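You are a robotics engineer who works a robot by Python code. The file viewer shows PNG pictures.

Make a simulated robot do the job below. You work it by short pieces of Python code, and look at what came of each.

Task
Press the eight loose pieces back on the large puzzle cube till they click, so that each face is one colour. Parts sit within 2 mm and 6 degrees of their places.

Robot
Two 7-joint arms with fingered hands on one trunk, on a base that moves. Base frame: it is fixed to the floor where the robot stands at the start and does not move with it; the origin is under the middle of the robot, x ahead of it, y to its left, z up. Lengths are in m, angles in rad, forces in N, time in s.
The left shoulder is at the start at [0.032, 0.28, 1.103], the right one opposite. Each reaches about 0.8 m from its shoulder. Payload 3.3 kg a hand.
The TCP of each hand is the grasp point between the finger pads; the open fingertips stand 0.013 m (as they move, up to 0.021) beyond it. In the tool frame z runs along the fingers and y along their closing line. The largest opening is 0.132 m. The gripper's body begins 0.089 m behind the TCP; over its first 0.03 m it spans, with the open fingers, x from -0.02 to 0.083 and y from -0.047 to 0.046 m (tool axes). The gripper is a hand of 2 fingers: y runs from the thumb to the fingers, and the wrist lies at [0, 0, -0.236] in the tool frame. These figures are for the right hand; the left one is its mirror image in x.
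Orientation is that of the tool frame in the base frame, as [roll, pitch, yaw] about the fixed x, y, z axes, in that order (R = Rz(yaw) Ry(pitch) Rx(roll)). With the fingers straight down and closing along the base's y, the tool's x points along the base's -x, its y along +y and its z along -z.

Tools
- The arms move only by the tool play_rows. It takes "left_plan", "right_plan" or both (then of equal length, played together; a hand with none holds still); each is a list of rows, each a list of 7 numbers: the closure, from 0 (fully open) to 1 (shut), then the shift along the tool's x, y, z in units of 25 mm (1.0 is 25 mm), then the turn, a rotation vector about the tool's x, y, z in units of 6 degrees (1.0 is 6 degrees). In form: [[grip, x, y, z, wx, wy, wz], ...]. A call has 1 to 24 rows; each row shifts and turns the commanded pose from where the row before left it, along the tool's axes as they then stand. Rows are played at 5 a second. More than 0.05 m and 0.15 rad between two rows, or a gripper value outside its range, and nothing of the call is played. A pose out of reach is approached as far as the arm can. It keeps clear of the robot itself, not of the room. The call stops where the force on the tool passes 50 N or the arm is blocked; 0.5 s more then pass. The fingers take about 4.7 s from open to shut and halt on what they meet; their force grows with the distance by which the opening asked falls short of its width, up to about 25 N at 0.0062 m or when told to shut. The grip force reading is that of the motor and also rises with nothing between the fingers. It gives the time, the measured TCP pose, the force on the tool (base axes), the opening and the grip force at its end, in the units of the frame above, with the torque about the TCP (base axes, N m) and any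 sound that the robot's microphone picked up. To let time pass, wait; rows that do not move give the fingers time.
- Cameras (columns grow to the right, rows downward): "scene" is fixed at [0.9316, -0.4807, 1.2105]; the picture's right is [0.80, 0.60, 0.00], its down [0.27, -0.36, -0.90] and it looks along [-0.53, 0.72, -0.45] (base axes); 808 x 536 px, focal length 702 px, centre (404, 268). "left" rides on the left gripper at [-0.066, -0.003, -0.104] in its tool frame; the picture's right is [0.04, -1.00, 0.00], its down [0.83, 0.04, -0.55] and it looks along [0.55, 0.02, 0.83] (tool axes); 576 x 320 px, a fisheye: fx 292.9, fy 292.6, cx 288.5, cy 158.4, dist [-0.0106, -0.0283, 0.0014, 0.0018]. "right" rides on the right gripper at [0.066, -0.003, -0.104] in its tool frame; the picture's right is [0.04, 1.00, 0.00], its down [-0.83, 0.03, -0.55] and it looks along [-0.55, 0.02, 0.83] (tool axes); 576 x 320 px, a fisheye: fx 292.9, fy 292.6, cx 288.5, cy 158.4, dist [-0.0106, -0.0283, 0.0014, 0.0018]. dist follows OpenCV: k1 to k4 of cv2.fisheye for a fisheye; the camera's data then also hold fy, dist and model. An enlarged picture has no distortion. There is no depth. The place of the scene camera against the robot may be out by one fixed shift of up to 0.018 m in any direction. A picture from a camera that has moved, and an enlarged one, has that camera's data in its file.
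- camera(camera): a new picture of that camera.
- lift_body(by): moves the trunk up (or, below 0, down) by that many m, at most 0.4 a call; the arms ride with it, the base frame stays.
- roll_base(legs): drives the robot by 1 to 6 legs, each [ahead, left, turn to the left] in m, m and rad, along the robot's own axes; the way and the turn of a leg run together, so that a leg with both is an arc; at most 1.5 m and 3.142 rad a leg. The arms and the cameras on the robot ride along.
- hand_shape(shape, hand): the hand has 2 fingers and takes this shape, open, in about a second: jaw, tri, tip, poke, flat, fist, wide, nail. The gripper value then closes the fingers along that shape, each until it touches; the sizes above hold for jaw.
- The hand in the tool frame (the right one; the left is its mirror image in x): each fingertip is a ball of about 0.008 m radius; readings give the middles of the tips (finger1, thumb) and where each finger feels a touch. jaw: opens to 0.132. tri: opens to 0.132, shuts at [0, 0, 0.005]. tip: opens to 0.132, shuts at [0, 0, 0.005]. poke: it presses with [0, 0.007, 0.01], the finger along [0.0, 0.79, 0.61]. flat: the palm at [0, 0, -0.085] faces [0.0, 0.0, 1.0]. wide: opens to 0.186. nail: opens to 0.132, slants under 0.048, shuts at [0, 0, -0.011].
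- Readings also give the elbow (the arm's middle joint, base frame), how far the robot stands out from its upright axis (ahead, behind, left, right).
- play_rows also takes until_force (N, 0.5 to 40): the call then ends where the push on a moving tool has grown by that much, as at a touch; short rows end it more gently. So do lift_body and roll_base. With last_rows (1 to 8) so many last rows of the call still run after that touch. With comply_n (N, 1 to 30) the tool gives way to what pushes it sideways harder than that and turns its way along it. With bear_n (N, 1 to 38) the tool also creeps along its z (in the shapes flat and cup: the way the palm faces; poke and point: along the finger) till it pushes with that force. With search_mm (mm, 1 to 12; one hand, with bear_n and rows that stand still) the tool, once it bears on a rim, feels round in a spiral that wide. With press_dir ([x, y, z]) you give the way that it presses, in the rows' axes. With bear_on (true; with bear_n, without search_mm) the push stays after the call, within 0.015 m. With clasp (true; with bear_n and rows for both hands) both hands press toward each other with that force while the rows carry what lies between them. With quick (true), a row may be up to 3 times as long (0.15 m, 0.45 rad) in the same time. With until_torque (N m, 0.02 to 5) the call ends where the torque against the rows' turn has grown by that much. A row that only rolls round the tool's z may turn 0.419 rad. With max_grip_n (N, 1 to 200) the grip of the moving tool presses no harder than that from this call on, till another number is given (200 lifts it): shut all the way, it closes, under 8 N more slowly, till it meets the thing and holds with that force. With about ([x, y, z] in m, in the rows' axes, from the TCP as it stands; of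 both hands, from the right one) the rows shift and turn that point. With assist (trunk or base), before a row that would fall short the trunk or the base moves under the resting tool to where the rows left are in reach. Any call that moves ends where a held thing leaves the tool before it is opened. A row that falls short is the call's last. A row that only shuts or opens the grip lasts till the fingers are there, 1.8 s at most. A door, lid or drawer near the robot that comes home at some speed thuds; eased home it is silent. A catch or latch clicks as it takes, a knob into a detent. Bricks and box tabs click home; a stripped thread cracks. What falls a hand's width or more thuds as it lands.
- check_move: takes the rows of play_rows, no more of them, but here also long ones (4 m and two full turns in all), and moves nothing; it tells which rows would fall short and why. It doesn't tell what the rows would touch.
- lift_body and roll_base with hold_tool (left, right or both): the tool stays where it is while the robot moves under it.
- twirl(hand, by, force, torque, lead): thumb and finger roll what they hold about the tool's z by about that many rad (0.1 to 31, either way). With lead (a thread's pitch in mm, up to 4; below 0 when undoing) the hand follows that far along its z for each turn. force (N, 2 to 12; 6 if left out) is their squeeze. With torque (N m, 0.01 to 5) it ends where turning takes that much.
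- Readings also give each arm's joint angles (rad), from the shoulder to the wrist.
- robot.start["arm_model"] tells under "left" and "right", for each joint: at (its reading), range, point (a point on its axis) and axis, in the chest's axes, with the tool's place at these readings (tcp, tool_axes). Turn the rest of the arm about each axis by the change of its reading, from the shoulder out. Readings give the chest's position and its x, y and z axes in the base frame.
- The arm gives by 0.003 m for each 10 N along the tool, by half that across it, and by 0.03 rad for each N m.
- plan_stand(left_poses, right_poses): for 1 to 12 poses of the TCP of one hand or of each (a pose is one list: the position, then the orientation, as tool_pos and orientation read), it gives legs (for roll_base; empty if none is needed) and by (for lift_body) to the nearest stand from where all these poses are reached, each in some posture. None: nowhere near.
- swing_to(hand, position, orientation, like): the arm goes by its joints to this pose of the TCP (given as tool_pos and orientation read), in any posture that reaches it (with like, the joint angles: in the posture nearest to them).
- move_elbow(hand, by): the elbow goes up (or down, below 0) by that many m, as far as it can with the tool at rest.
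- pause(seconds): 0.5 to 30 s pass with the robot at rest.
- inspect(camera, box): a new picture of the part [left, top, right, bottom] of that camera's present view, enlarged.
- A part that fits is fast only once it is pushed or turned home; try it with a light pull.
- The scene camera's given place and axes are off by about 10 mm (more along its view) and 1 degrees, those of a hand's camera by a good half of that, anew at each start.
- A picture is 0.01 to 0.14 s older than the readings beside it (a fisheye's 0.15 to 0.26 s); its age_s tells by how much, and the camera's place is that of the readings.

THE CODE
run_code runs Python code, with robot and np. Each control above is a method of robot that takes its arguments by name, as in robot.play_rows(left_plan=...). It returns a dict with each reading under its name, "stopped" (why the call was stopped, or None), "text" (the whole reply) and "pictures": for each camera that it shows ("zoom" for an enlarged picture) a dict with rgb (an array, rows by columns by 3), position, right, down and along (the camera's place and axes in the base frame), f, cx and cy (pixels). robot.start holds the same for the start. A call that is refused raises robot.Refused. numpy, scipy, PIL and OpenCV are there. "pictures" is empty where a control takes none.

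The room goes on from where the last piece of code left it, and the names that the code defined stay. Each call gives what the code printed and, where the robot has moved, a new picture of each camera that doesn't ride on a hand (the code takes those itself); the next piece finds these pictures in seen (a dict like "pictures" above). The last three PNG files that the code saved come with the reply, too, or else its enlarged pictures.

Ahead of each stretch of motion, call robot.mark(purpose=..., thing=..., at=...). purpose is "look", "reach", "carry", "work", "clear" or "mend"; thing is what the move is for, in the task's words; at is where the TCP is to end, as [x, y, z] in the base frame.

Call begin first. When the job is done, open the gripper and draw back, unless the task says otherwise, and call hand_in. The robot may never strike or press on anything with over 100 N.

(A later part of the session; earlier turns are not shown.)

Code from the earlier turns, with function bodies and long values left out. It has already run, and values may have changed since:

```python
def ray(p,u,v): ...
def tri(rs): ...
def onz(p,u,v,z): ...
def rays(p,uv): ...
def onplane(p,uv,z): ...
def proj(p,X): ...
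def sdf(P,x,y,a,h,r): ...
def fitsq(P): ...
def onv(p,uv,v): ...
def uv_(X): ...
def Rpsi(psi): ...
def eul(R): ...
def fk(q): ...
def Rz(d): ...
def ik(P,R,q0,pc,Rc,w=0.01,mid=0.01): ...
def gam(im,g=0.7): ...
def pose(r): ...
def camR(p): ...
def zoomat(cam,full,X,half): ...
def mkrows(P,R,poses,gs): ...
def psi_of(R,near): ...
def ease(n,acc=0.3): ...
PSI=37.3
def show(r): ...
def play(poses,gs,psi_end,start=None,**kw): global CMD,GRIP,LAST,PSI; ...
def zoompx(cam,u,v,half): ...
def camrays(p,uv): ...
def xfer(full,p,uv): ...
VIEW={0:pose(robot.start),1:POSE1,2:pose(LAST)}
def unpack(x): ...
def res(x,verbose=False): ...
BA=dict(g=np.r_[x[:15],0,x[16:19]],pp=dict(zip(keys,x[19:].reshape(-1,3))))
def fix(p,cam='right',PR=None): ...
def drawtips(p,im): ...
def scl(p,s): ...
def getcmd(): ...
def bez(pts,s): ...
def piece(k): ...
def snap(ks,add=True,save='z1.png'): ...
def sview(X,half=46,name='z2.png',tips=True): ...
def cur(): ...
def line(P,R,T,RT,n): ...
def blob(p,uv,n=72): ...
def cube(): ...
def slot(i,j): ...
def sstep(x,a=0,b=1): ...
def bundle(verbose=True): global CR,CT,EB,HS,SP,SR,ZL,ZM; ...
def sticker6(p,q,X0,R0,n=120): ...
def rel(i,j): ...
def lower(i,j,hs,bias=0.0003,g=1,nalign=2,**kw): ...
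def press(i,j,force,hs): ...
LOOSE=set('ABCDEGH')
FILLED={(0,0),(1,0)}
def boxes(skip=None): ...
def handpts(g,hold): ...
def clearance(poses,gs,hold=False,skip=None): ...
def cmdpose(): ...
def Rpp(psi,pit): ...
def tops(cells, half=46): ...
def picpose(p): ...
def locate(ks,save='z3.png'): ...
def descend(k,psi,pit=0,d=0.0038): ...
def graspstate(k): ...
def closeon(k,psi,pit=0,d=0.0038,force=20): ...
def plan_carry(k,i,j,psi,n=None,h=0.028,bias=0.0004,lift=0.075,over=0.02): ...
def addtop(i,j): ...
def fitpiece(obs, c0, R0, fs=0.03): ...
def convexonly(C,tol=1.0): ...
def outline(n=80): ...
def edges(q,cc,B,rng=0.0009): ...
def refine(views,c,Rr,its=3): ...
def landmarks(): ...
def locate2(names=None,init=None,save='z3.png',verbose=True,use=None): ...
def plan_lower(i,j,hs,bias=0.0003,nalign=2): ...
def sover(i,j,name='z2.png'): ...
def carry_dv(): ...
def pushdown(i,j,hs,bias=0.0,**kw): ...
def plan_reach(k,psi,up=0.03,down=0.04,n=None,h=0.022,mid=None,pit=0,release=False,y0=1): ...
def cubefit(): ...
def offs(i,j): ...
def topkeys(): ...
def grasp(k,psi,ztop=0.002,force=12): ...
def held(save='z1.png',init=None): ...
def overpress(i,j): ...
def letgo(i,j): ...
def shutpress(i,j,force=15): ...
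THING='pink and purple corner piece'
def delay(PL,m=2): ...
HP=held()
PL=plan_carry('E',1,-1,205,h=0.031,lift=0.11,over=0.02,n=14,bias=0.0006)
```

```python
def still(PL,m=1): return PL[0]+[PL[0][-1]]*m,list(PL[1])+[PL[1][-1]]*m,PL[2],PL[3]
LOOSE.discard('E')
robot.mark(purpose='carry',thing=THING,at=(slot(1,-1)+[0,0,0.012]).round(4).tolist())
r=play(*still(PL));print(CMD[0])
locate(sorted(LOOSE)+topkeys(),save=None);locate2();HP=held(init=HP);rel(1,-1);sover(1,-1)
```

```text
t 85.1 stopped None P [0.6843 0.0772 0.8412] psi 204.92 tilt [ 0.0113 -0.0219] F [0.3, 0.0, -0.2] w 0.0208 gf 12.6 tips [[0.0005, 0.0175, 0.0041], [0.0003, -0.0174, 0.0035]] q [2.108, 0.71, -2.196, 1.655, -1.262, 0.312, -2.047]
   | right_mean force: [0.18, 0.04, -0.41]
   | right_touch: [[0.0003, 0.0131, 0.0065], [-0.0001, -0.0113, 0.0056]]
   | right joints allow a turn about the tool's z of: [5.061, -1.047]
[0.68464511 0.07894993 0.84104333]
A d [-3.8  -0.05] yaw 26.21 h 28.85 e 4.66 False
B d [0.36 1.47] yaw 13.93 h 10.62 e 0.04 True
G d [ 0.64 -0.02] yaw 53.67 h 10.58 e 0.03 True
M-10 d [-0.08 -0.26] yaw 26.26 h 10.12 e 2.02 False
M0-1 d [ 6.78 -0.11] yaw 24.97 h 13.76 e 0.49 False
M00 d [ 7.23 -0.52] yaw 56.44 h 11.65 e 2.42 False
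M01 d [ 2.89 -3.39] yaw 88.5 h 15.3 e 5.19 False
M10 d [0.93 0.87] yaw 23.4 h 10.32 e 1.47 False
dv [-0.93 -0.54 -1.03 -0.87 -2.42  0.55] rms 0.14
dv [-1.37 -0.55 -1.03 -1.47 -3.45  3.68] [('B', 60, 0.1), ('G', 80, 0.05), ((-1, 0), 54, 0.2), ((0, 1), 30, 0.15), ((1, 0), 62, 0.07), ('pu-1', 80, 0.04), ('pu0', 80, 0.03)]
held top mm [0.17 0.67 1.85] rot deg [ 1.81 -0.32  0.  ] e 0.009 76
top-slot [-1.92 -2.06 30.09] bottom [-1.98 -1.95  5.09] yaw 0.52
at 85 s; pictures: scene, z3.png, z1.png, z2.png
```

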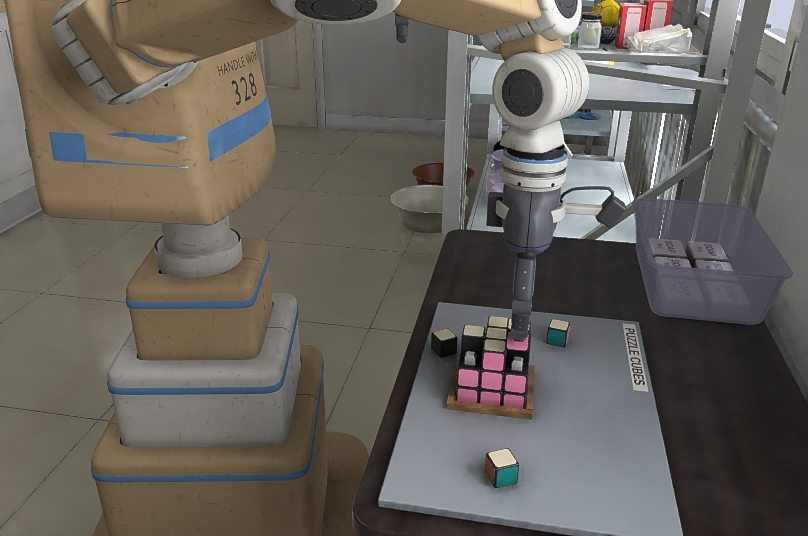

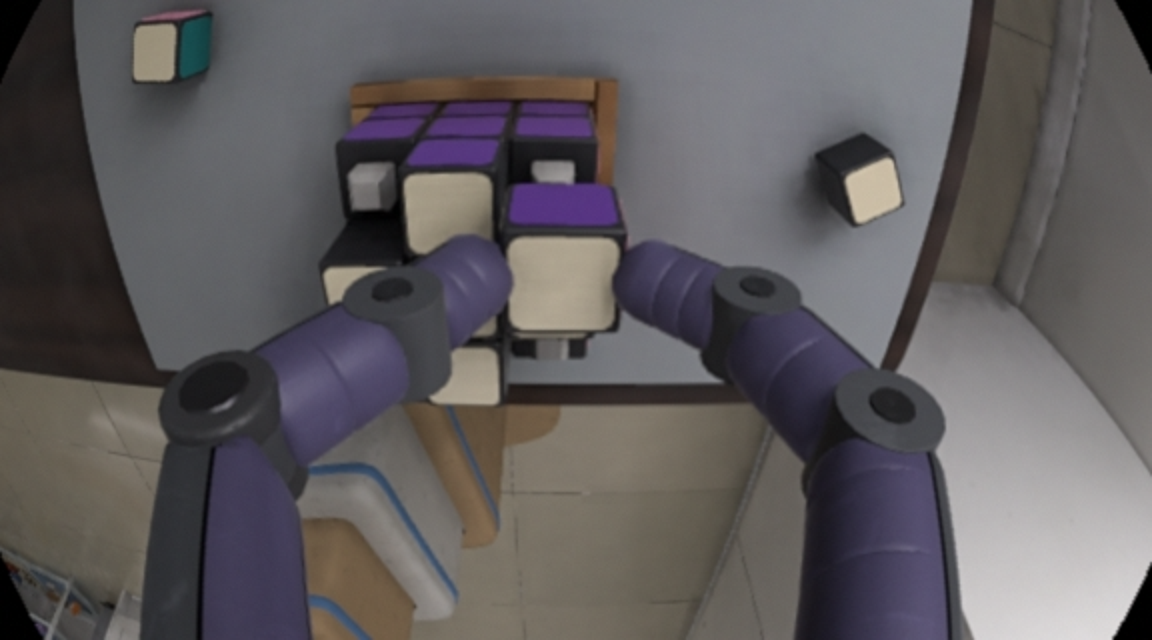

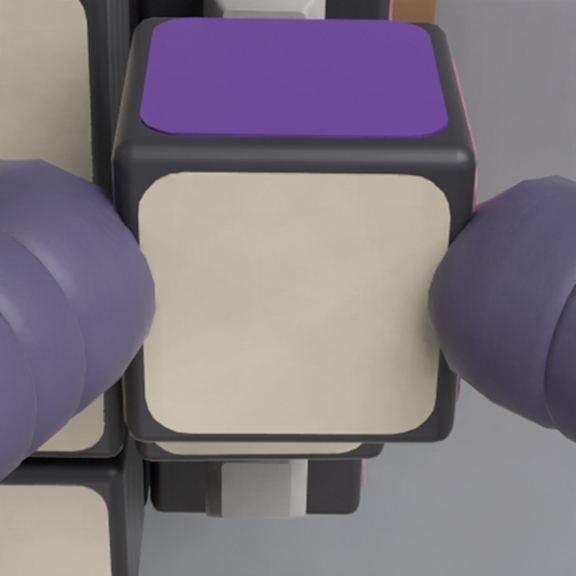

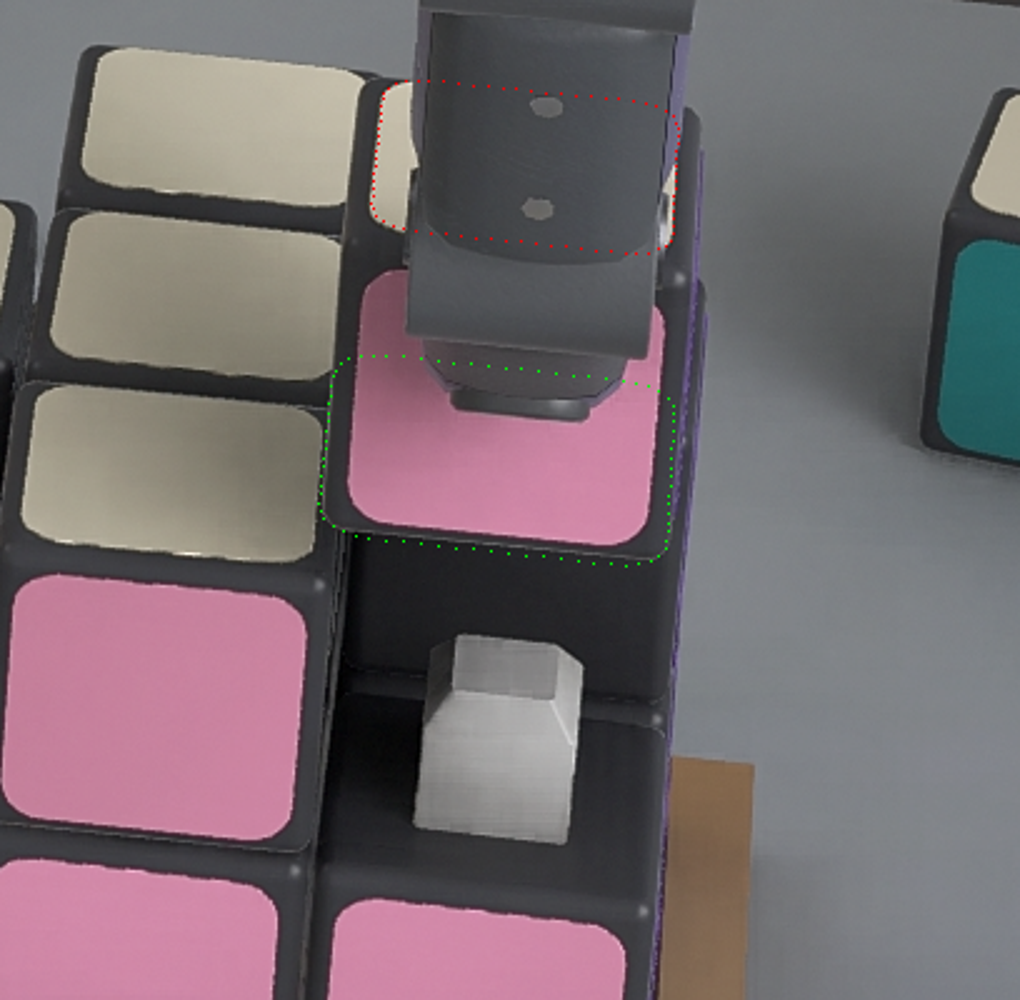

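```python
def seton(i,j):
    global HP
    h0=(rel(i,j)[0][2]-ZM)*1e3
    r=play(*plan_lower(i,j,[h0-1.2,26,22,17.5,14.5,14.5,14.5],bias=0.0007,nalign=1),until_force=6)
    locate2(init=CMD if not r['stopped'] else carry_dv(),save=None);HP=held(None,init=HP);o=offs(i,j)
    if r['stopped'] or np.abs(o).max()>0.0025:sover(i,j,'z1.png');return False
    play(*plan_lower(i,j,[13.3,11,11,11],bias=0.0002,nalign=1))
    locate2(init=CMD,save=None);HP=held(None,init=HP);o=offs(i,j);sover(i,j,'z1.png')
    if np.abs(o).max()>0.001:return False
    letgo(i,j);return True
print(seton(1,-1))
```

```text
top-slot [-1.92 -2.06 30.09] bottom [-1.98 -1.95  5.09] yaw 0.52
t 86.7 stopped None P [0.6875 0.0808 0.8248] psi 204.29 tilt [ 0.0245 -0.0203] F [-0.7, 0.6, 0.1] w 0.0208 gf 12.3 tips [[0.0005, 0.0175, 0.0041], [0.0003, -0.0174, 0.0035]] q [2.066, 0.702, -2.199, 1.644, -1.234, 0.276, -2.032]
   | right_mean force: [0.49, -0.15, -0.43]
   | right_touch: [[0.0, 0.0125, 0.0064], [-0.0006, -0.0115, 0.0054]]
   | right joints allow a turn about the tool's z of: [5.061, -1.047]
dv [-2.23 -1.63 -0.12 -4.04 -1.23  3.93] [('B', 61, 0.12), ('G', 80, 0.04), ((-1, 0), 80, 0.12), ((0, -1), 51, 0.13), ((0, 0), 30, 0.04), ((1, 0), 36, 0.14), ('pu-1', 80, 0.04), ('pu0', 80, 0.03), ('pu1', 80, 0.05)]
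held top mm [0.17 0.67 1.84] rot deg [ 1.81 -0.3   0.  ] e 0.009 76
top-slot [ 1.27 -0.75 14.61] bottom [  1.48  -0.78 -10.39] yaw -0.09
t 87.6 stopped None P [0.6853 0.0809 0.8218] psi 204.29 tilt [ 0.0161 -0.0285] F [-0.2, -0.2, -0.9] w 0.0208 gf 12.5 tips [[0.0005, 0.0175, 0.0041], [0.0003, -0.0174, 0.0035]] q [2.058, 0.696, -2.199, 1.634, -1.232, 0.281, -2.035]
   | right_mean force: [0.05, 0.15, 0.26]
   | right_touch: [[0.0004, 0.0127, 0.0064], [-0.0004, -0.011, 0.0054]]
   | right joints allow a turn about the tool's z of: [5.061, -1.047]
dv [-1.01 -1.76 -0.01 -1.34 -1.4   3.93] [('B', 61, 0.13), ('G', 80, 0.04), ((-1, 0), 80, 0.09), ((0, -1), 53, 0.12), ((0, 0), 33, 0.06), ((1, 0), 35, 0.11), ('pu-1', 80, 0.05), ('pu0', 80, 0.04), ('pu1', 80, 0.05)]
held top mm [0.17 0.67 1.84] rot deg [ 1.8  -0.31  0.  ] e 0.009 76
top-slot [ 0.35 -0.38 11.72] bottom [  0.31  -0.45 -13.28] yaw -0.09
t 89.2 stopped None P [0.6859 0.0821 0.8277] psi 204.24 tilt [ 0.0149 -0.0257] F [-0.3, 1.1, 1.2] w 0.0304 gf 0.0 tips [[0.0001, 0.0232, 0.0055], [0.0009, -0.0244, 0.0051]] q [2.07, 0.695, -2.196, 1.634, -1.243, 0.293, -2.037]
   | right joints allow a turn about the tool's z of: [5.061, -1.047]
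dv [-2.05 -2.74 -1.77 -2.24 -1.26  3.44] [('B', 61, 0.13), ('G', 80, 0.24), ((-1, 0), 80, 0.05), ((0, -1), 80, 0.13), ((0, 0), 49, 0.04), ((1, 0), 52, 0.09), ('pu-1', 80, 0.05), ('pu0', 80, 0.03), ('pu1', 80, 0.03)]
True
at 89 s; pictures: scene, z1.png, z2.png, z3.png
```

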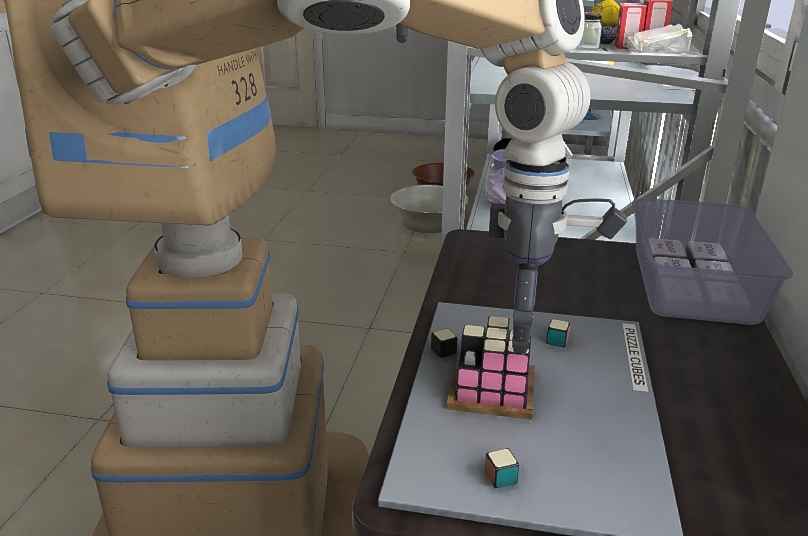

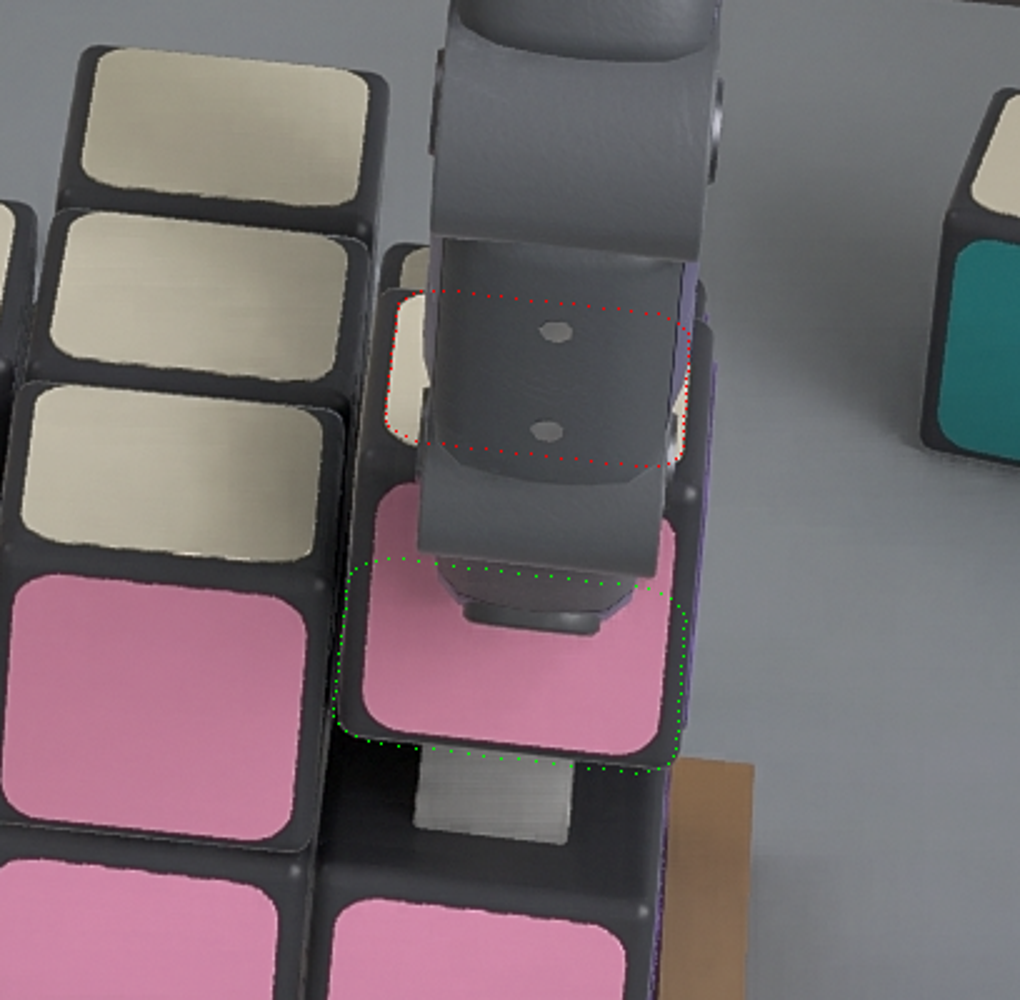

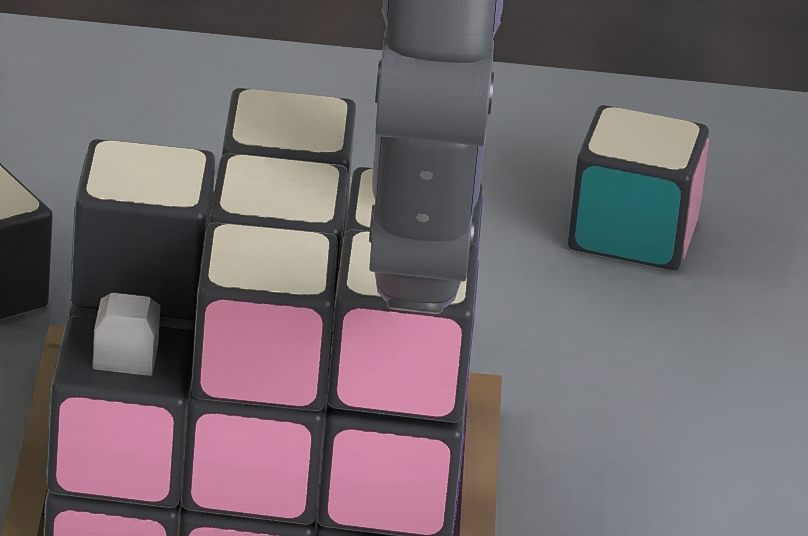

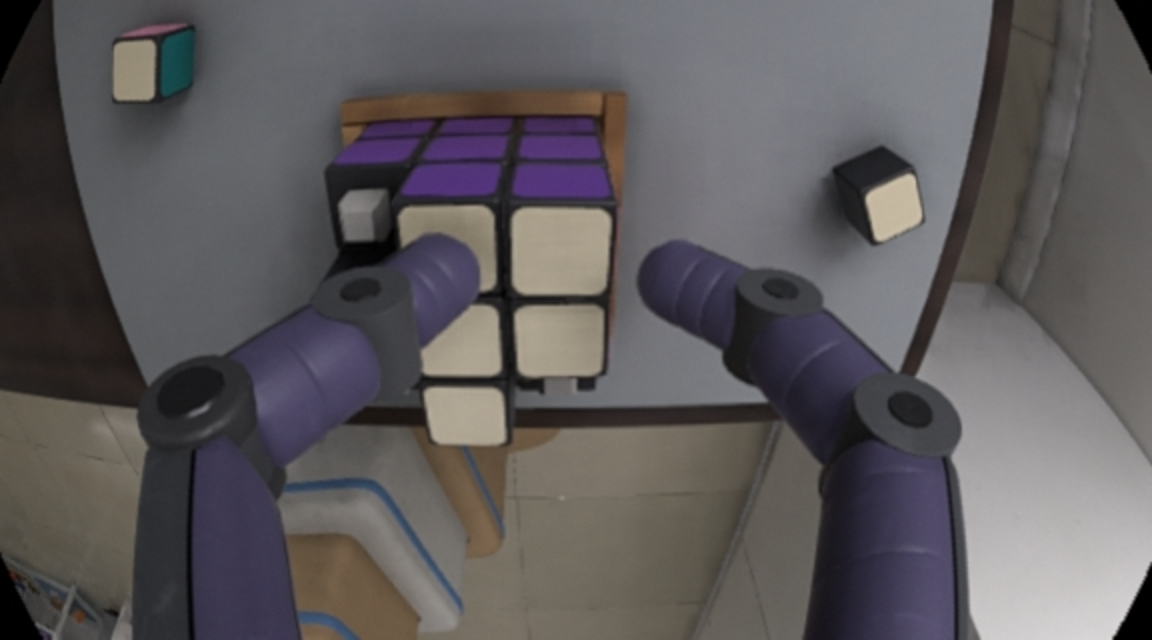

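```python
def shutpress(i,j,force=15):
    P,R=cur();P=np.r_[P[:2],CMD[0][2]];S=slot(i,j)
    robot.mark(purpose='work',thing=THING,at=(S+[0,0,0.011]).round(4).tolist())
    poses=[(P,R)]+[(S+[0,0,0.013+h*1e-3],R) for h in [2.5,0.5,-1,-2.5,-4,-5.5,-7,-8.5]]
    return play(poses,[1]*len(poses),PSI,start=(P,R),until_force=force)
r=shutpress(1,-1);_=sview(slot(1,-1),tips=False)
FILLED.add((1,-1))
PL=delay(plan_reach('G',233.5,up=0.03,down=0.05,y0=2,n=13),1)
```

```text
t 92.1 stopped None P [0.6862 0.081  0.8213] psi 204.29 tilt [ 0.0186 -0.0241] F [-0.4, 0.4, 13.8] w 0.0 gf 11.8 tips [[0.0001, 0.0066, 0.0044], [0.0003, -0.0033, 0.0035]] q [2.07, 0.684, -2.234, 1.634, -1.203, 0.291, -2.028]
   | right joints allow a turn about the tool's z of: [5.061, -1.047]
   | heard: snap
[(-6, (1, -1)), (1, (1, -1)), (10, (1, -1)), (14, (1, -1)), (15, (1, -1)), (21, (1, -1)), (29, (1, -1)), (33, (0, -1)), (41, (0, -1)), (31, 'G'), (22, 'G'), (16, 'G'), (13, 'G'), (13, 'G')]
at grasp [(45, (0, -1))]
every row is in reach maxrot 0.59 n 14
at 92 s; pictures: scene, z2.png
```

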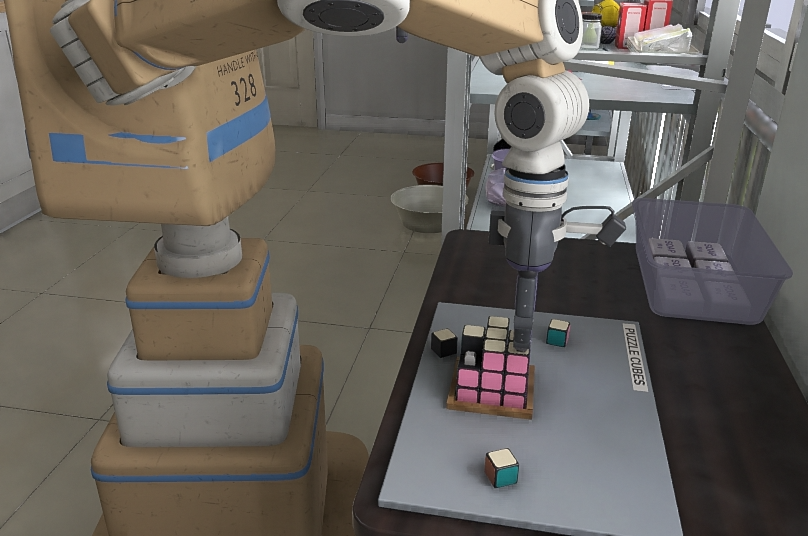

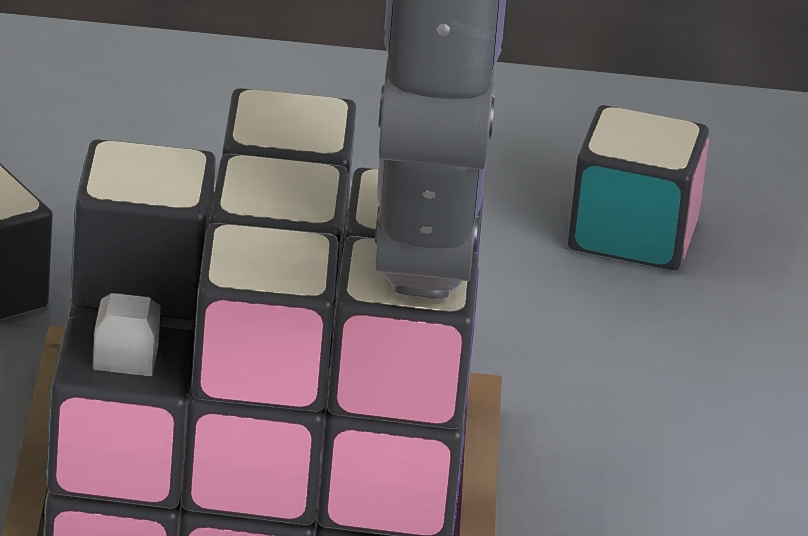

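```python
THING='orange and teal corner piece'
robot.mark(purpose='reach',thing=THING,at=piece('G').round(4).tolist())
r=play(*still(PL));print(CMD[0])
locate(['G']);graspstate('G');locate2();graspstate('G')
```

```text
t 95.2 stopped None P [ 0.7266 -0.0291  0.7803] psi 233.69 tilt [-0.0017 -0.005 ] F [0.3, 0.3, 0.2] w 0.0361 gf 0.1 tips [[-0.0003, 0.0249, 0.0048], [0.0006, -0.027, 0.0051]] q [2.054, 0.97, -2.347, 1.56, -1.159, 0.236, -2.885]
   | right_mean force: [-0.09, -0.21, -0.19]
   | right joints allow a turn about the tool's z of: [5.934, -0.175]
[ 0.72759563 -0.02847647  0.78066766]
G d [-0.41  2.47] yaw 53.63 h 10.55 e 0.02 True
dv [ 0.27 -2.63 -0.43  0.03 -0.38 -0.39] rms 0.14
piece top in tool [ 3.15 -1.39 21.19]
dv [ 0.22 -2.65 -0.33  2.77 -4.35 -3.07] [('G', 80, 0.01), ('pi-1', 80, 0.05), ('pi0', 80, 0.06), ('pi1', 80, 0.07)]
piece top in tool [ 3.1  -1.39 21.29]
at 95 s; pictures: scene, z3.png
```

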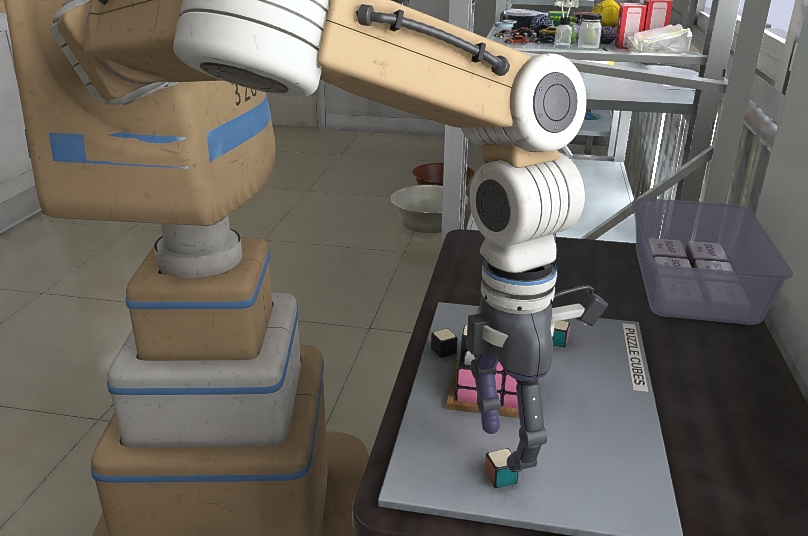

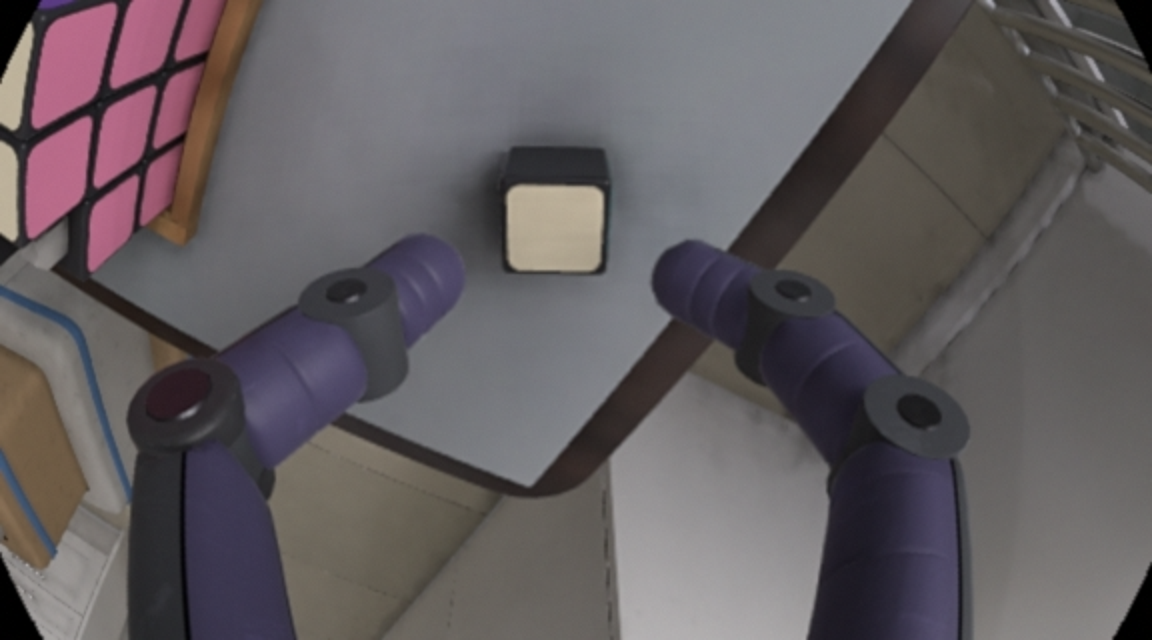

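```python
def grasp(k,psi,ztop=0.0015,allow=0.0008,force=12):
    P,R=cur();RT=Rpsi(psi);want=np.array([0,0.0003,ztop]);T=piece(k)-RT@want+[0,0,allow]
    poses=line(P,R,T,RT,4);poses+=[poses[-1]]*2
    play(poses,[0.72,0.73,0.75,0.76,0.76,0.76],psi,start=(P,R))
    locate2(init=CMD,save=None)
    graspstate(k);P,R=cur();e=R.T@(piece(k)-P)-want
    if e[2]>0.0007 or e[2]<-0.0011 or abs(e[0])>0.002 or abs(e[1])>0.0016:
        T=P+R@e;play([(T,R)]*3,[0.76,1,1],psi,start=(P,R),max_grip_n=force)
    else: play([(P,R)]*2,[1,1],psi,start=(P,R),max_grip_n=force)
grasp('G',233.52);HP=held()
PL=plan_carry('G',-1,1,115,h=0.031,lift=0.12,over=0.025,n=20,bias=0.0006)
```

```text
t 96.7 stopped None P [ 0.7293 -0.0261  0.7603] psi 233.63 tilt [-0.0105  0.0003] F [-0.2, 1.1, -0.2] w 0.0311 gf 0.1 tips [[-0.0003, 0.0245, 0.0046], [-0.0006, -0.0252, 0.0057]] q [1.99, 0.955, -2.344, 1.52, -1.107, 0.234, -2.892]
   | right_mean force: [-0.05, 0.35, -0.16]
   | right joints allow a turn about the tool's z of: [5.934, -0.175]
dv [-0.35 -2.35  0.95  2.43 -5.92 -1.47] [('G', 80, 0.01), ('pi-1', 80, 0.04), ('pi0', 80, 0.08), ('pi1', 80, 0.05)]
piece top in tool [-0.82 -1.06  2.59]
t 97.9 stopped None P [ 0.7278 -0.0262  0.7613] psi 233.63 tilt [-0.0105  0.0003] F [0.0, 0.7, -0.6] w 0.021 gf 12.2 tips [[0.0001, 0.0179, 0.0052], [-0.0002, -0.0167, 0.0042]] q [1.99, 0.956, -2.344, 1.527, -1.107, 0.23, -2.887]
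   | right_mean force: [-0.09, -0.01, -0.05]
   | right_touch: [[0.0001, 0.0131, 0.0048], [-0.0002, -0.0107, 0.0048]]
   | right joints allow a turn about the tool's z of: [5.934, -0.175]
held top mm [-0.37  0.82  1.25] rot deg [-0.57 -0.03  0.12] e 0.013 80
[(43, (0, -1)), (43, (0, -1)), (43, (0, -1)), (44, (0, -1)), (47, (0, -1)), (47, (1, -1)), (48, (1, -1)), (49, (1, -1)), (45, (1, -1)), (36, (0, -1)), (28, (0, -1)), (27, (0, -1)), (28, (0, -1)), (27, (0, -1)), (25, (-1, 0)), (21, (-1, 0)), (18, (-1, 0)), (13, (-1, 0)), (8, (-1, 0)), (6, (-1, 0)), (6, (-1, 0))]
every row is in reach maxrot 1.25 n 20
at 98 s; pictures: scene, z1.png
```

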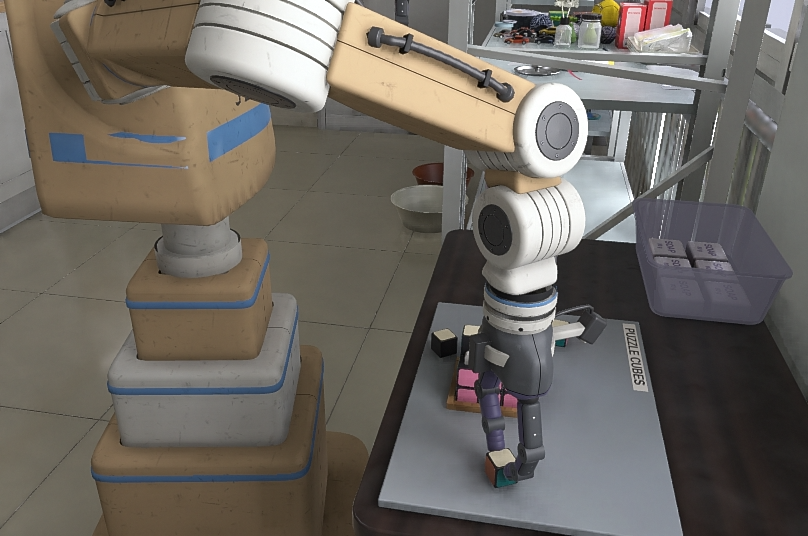

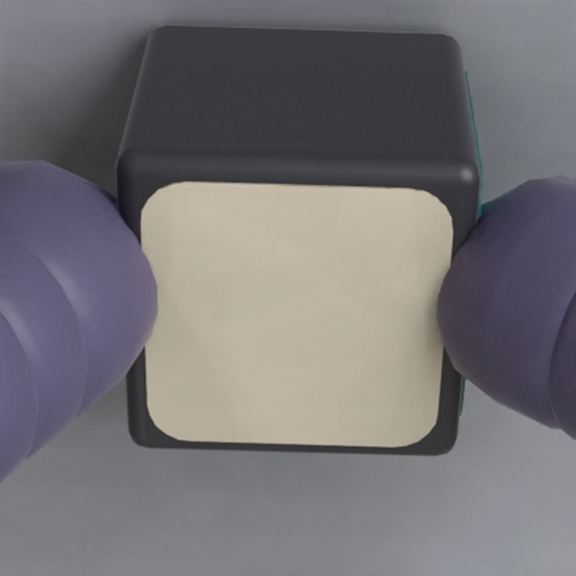

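```python
LOOSE.discard('G')
robot.mark(purpose='carry',thing=THING,at=(slot(-1,1)+[0,0,0.012]).round(4).tolist())
r=play(*still(PL));print(CMD[0])
cubefit();tops(sorted(FILLED))
locate(sorted(LOOSE)+topkeys(),save=None);locate2();HP=held(init=HP);rel(-1,1);sover(-1,1)
```

```text
t 102.4 stopped None P [0.6176 0.1034 0.8394] psi 114.63 tilt [0.0153 0.0015] F [0.4, -0.4, -0.8] w 0.021 gf 12.2 tips [[0.0001, 0.0179, 0.0052], [-0.0002, -0.0167, 0.0042]] q [2.075, 0.705, -2.049, 1.927, -1.288, 0.232, -0.178]
   | right_mean force: [-0.19, -0.24, -0.32]
   | right_touch: [[0.0001, 0.0129, 0.0043], [-0.0001, -0.0111, 0.0051]]
   | right joints allow a turn about the tool's z of: [3.142, -2.793]
[0.61810627 0.10414181 0.84051143]
cube shift [ 0.06 -0.06 -0.02] [((-1, 0), 80, 0.06), ((0, -1), 80, 0.1), ((0, 0), 80, 0.06), ((0, 1), 80, 0.07), ((1, -1), 80, 0.16), ((1, 0), 80, 0.05), ('pi-1', 80, 0.1), ('pi0', 80, 0.08), ('pi1', 80, 0.07)]
(-1, 0) du 0.00 dv -0.09 (or dz -0.06) yaw 0.10 h 10.57 e 0.08
(0, -1) du -0.05 dv -0.01 (or dz -0.00) yaw 1.20 h 10.62 e 0.08
(0, 0) du 0.01 dv -0.14 (or dz -0.08) yaw -0.15 h 10.62 e 0.09
(0, 1) du 0.08 dv -0.09 (or dz -0.05) yaw 0.26 h 10.59 e 0.09
(1, -1) du -0.04 dv 0.32 (or dz 0.20) yaw -0.48 h 10.62 e 0.08
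(1, 0) du 0.02 dv -0.03 (or dz -0.02) yaw -0.61 h 10.58 e 0.08
A d [-0.2   7.17] yaw 12.43 h 17.26 e 2.33 False
B d [0.59 2.19] yaw 34.07 h 29.43 e 5.02 False
M-10 d [ 0.77 -0.23] yaw 24.63 h 10.47 e 0.02 True
M0-1 out; M00 d [ 0.72 -0.35] yaw 24.31 h 10.48 e 0.01 True
M01 d [ 1.4  -0.81] yaw 23.35 h 9.96 e 1.82 False
M1-1 out; M10 d [ 0.7  -0.39] yaw 23.95 h 10.49 e 0.01 True
dv [-0.77  0.16  0.37 -1.04  0.54  2.46] rms 0.12
dv [-0.74  0.1   0.37  0.94  1.71  2.7 ] [((-1, 0), 80, 0.02), ((0, -1), 51, 0.09), ((0, 0), 80, 0.03), ((0, 1), 57, 0.03), ((1, -1), 62, 0.04), ((1, 0), 80, 0.03)]
held top mm [-0.33  0.78  1.24] rot deg [-1.03  0.02  0.05] e 0.012 68
top-slot [-1.99  0.57 30.26] bottom [-2.1   0.48  5.26] yaw 0.14
at 102 s; pictures: scene, z3.png, z1.png, z2.png
```

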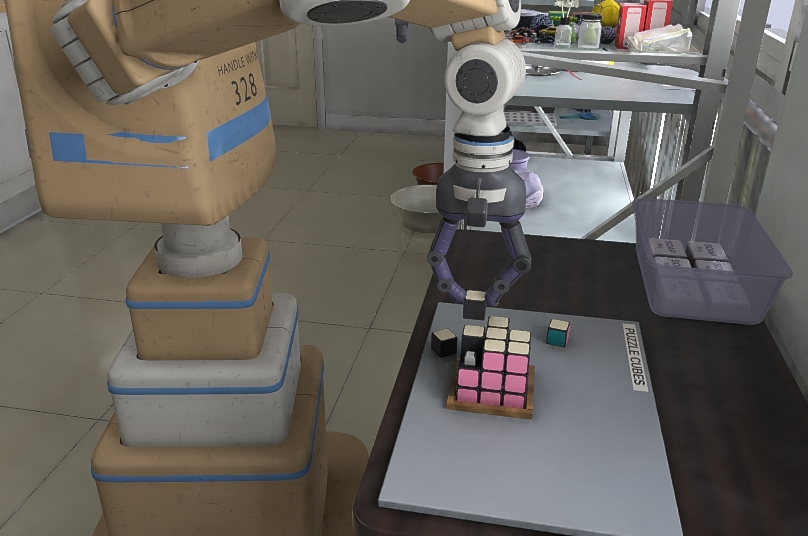

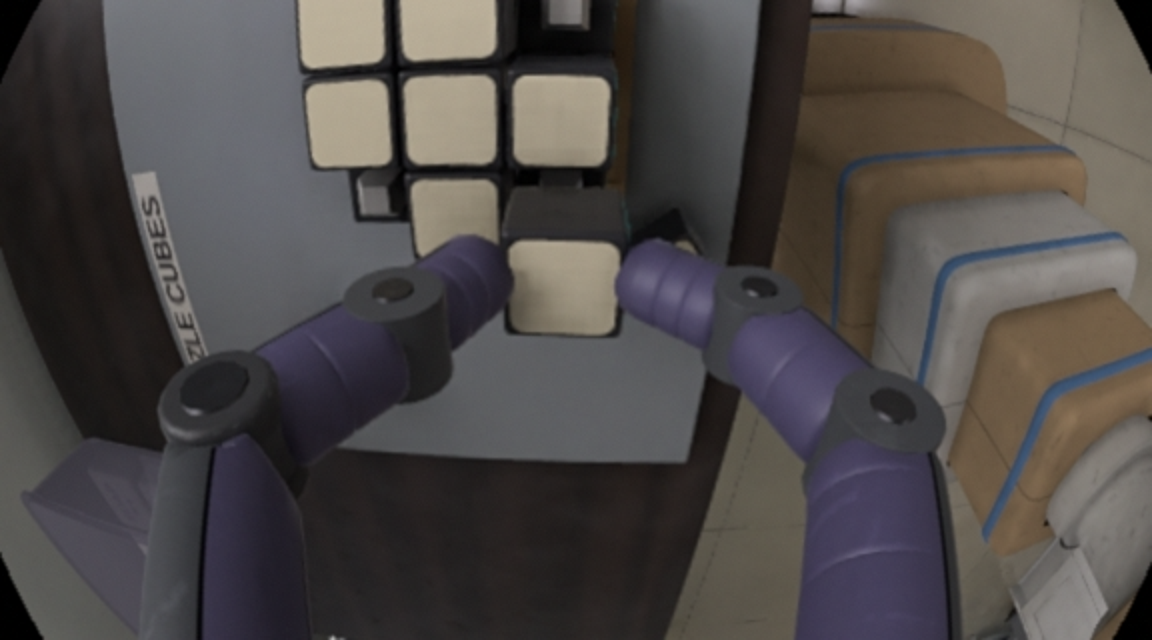

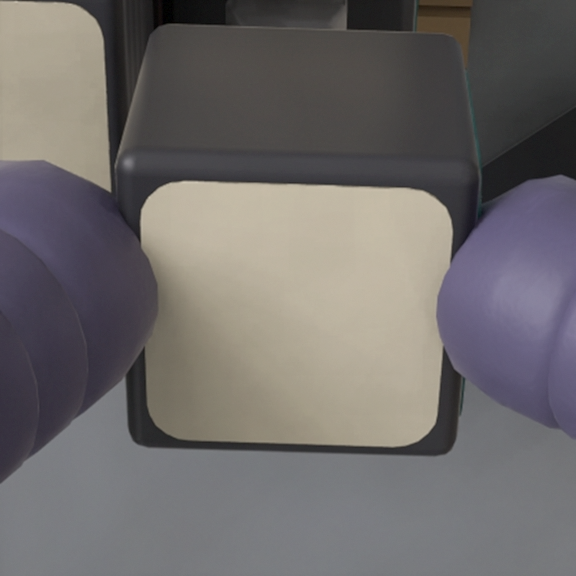

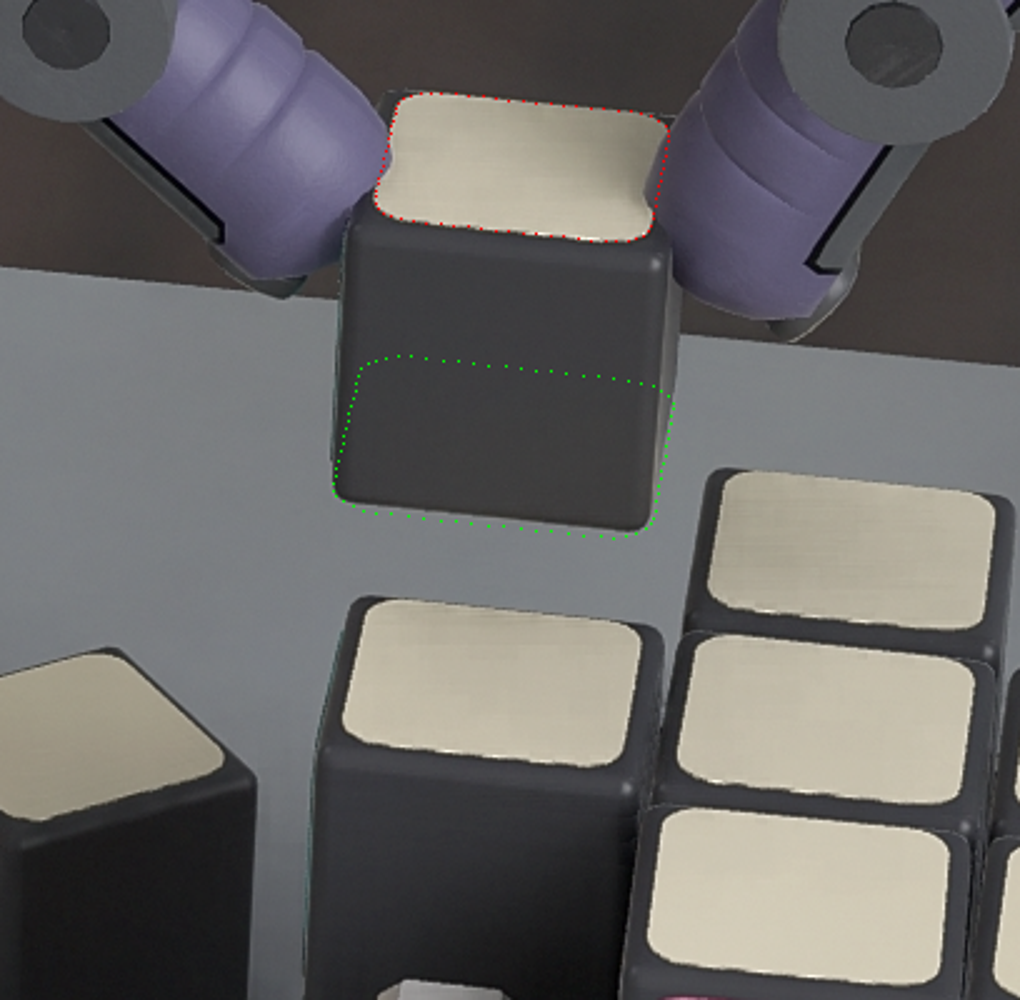

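```python
print(seton(-1,1))
```

```text
top-slot [-1.99  0.57 30.26] bottom [-2.1   0.48  5.26] yaw 0.14
t 104.0 stopped None P [0.6182 0.1045 0.8247] psi 114.74 tilt [0.0145 0.0034] F [0.8, -0.1, 0.4] w 0.021 gf 12.2 tips [[0.0001, 0.0179, 0.0052], [-0.0002, -0.0167, 0.0042]] q [2.058, 0.695, -2.094, 1.918, -1.236, 0.206, -0.18]
   | right_mean force: [0.18, -0.25, -0.31]
   | right_touch: [[0.0003, 0.0126, 0.0046], [0.0005, -0.0118, 0.0052]]
   | right joints allow a turn about the tool's z of: [3.142, -2.793]
dv [ 0.26 -0.07 -0.6   0.42  2.71  2.16] [((-1, 0), 80, 0.02), ((0, -1), 52, 0.09), ((0, 0), 80, 0.03), ((0, 1), 41, 0.04), ((1, -1), 80, 0.03), ((1, 0), 80, 0.03)]
held top mm [-0.32  0.78  1.22] rot deg [-1.02  0.04  0.06] e 0.01 67
top-slot [-0.15  0.74 14.62] bottom [ -0.29   0.68 -10.38] yaw 0.22
t 104.9 stopped None P [0.6202 0.1047 0.8207] psi 114.28 tilt [0.0219 0.0088] F [-0.1, -0.6, 0.3] w 0.021 gf 11.8 tips [[0.0001, 0.0179, 0.0052], [-0.0002, -0.0167, 0.0042]] q [2.049, 0.7, -2.094, 1.923, -1.23, 0.188, -0.168]
   | right_mean force: [-0.02, 0.1, 0.29]
   | right_touch: [[0.0001, 0.0128, 0.0055], [0.0, -0.0108, 0.0056]]
   | right joints allow a turn about the tool's z of: [3.142, -2.793]
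dv [-1.3  -0.28 -0.18  1.13  2.4   1.53] [((-1, 0), 80, 0.02), ((0, -1), 54, 0.09), ((0, 0), 80, 0.03), ((0, 1), 38, 0.03), ((1, -1), 80, 0.04), ((1, 0), 80, 0.04)]
held top mm [-0.34  0.78  1.25] rot deg [-1.06  0.02  0.04] e 0.011 72
top-slot [ 0.26  0.57 11.  ] bottom [  0.34   0.59 -14.  ] yaw -0.25
t 106.8 stopped None P [0.6188 0.1042 0.8266] psi 114.17 tilt [0.0215 0.0097] F [0.7, 0.8, -0.1] w 0.0314 gf 0.0 tips [[0.0003, 0.0243, 0.0051], [-0.0001, -0.024, 0.0054]] q [2.061, 0.7, -2.087, 1.925, -1.239, 0.201, -0.168]
   | right joints allow a turn about the tool's z of: [3.142, -2.793]
dv [-0.05  0.07 -0.95  1.17  2.79  4.11] [((-1, 0), 80, 0.02), ((0, -1), 52, 0.09), ((0, 0), 80, 0.02), ((0, 1), 53, 0.04), ((1, -1), 80, 0.04), ((1, 0), 80, 0.03)]
True
at 107 s; pictures: scene, z1.png, z2.png, z3.png
```

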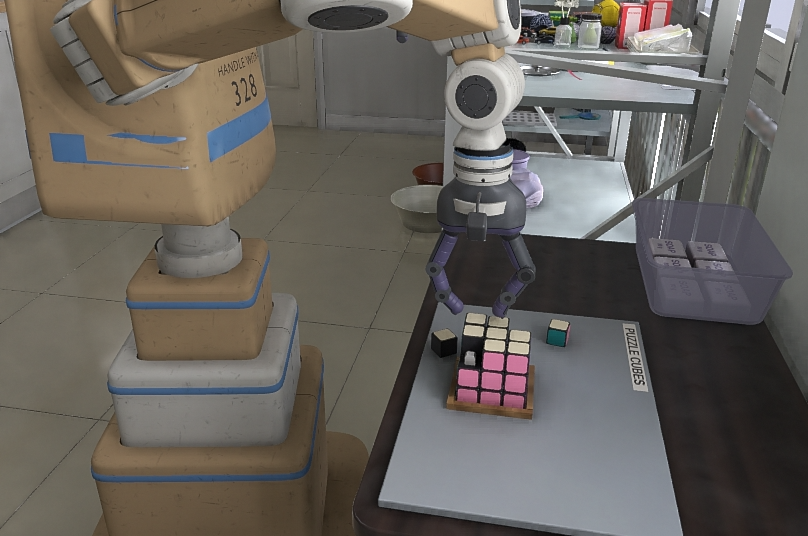

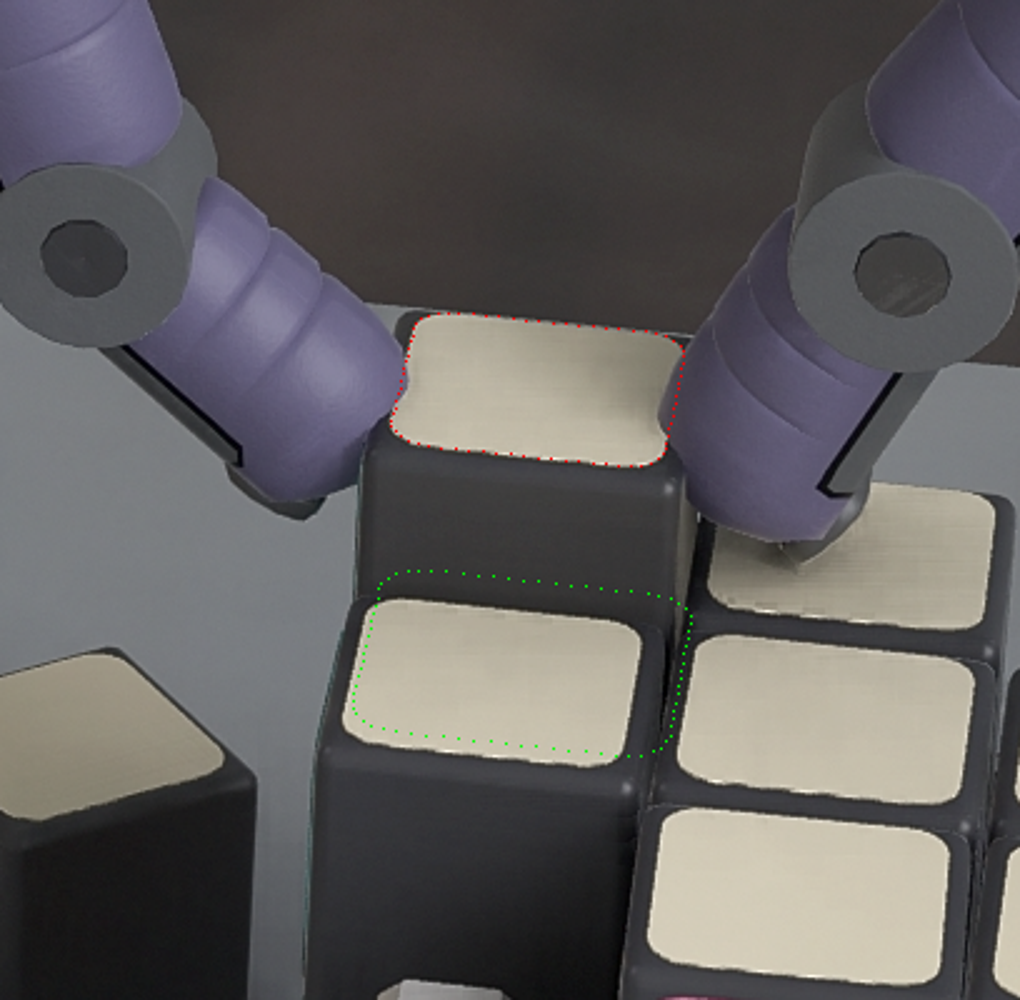

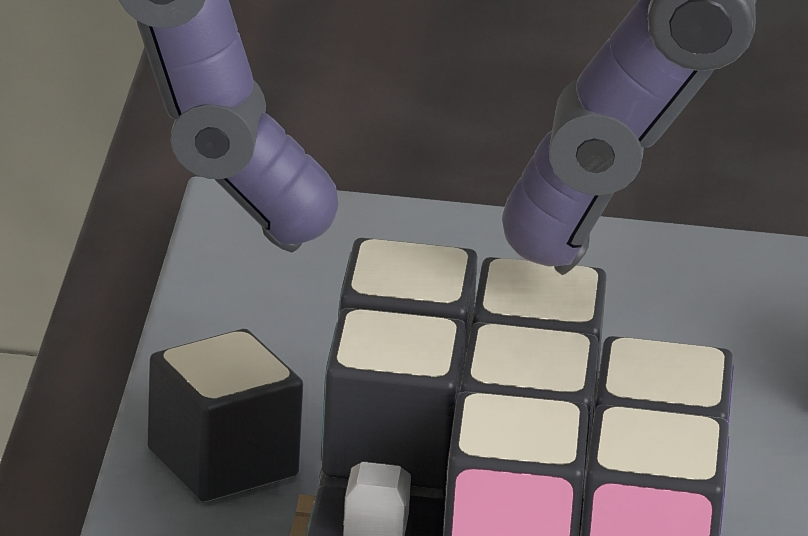

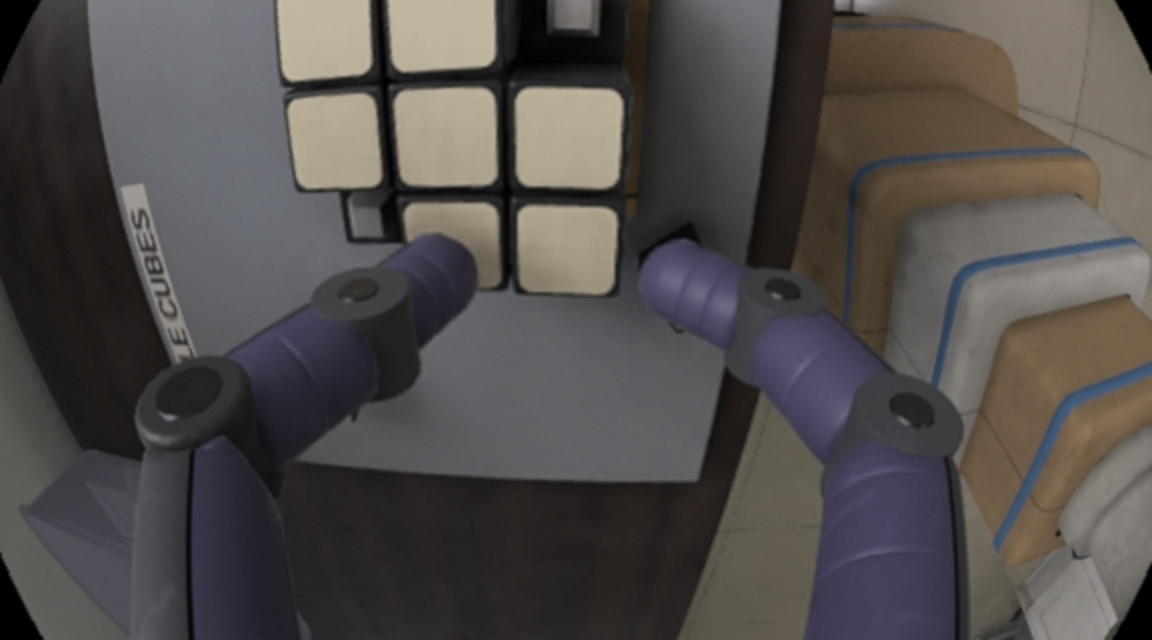

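```python
r=shutpress(-1,1);_=sview(slot(-1,1),tips=False)
FILLED.add((-1,1))
PL=delay(plan_reach('A',152.77,up=0.03,down=0.06,y0=2,n=13),1)
```

```text
t 110.2 stopped stopped in row 9 (right hand): the force on the tool changed by as much as was asked; the commanded pose now lies on the row's line, as far along as the tool got P [0.6174 0.1042 0.8213] psi 114.17 tilt [0.0219 0.0087] F [0.1, -0.9, 2.2] w 0.0 gf 11.7 tips [[0.0003, 0.0058, 0.0052], [0.0005, -0.0049, 0.0047]] q [2.044, 0.7, -2.087, 1.925, -1.234, 0.185, -0.166]
   | right joints allow a turn about the tool's z of: [3.142, -2.793]
   | heard: snap
   | stopped in row 9 (right hand): the force on the tool changed by as much as was asked; the commanded pose now lies on the row's line, as far along as the tool got
[(0, (-1, 1)), (5, (-1, 1)), (14, (-1, 1)), (21, (-1, 1)), (22, (-1, 1)), (22, (-1, 1)), (22, (-1, 1)), (25, (-1, 1)), (29, (-1, 1)), (28, 'A'), (20, 'A'), (15, 'A'), (13, 'A'), (13, 'A')]
at grasp [(26, 'tray')]
every row is in reach maxrot 0.77 n 14
at 110 s; pictures: scene, z2.png
```

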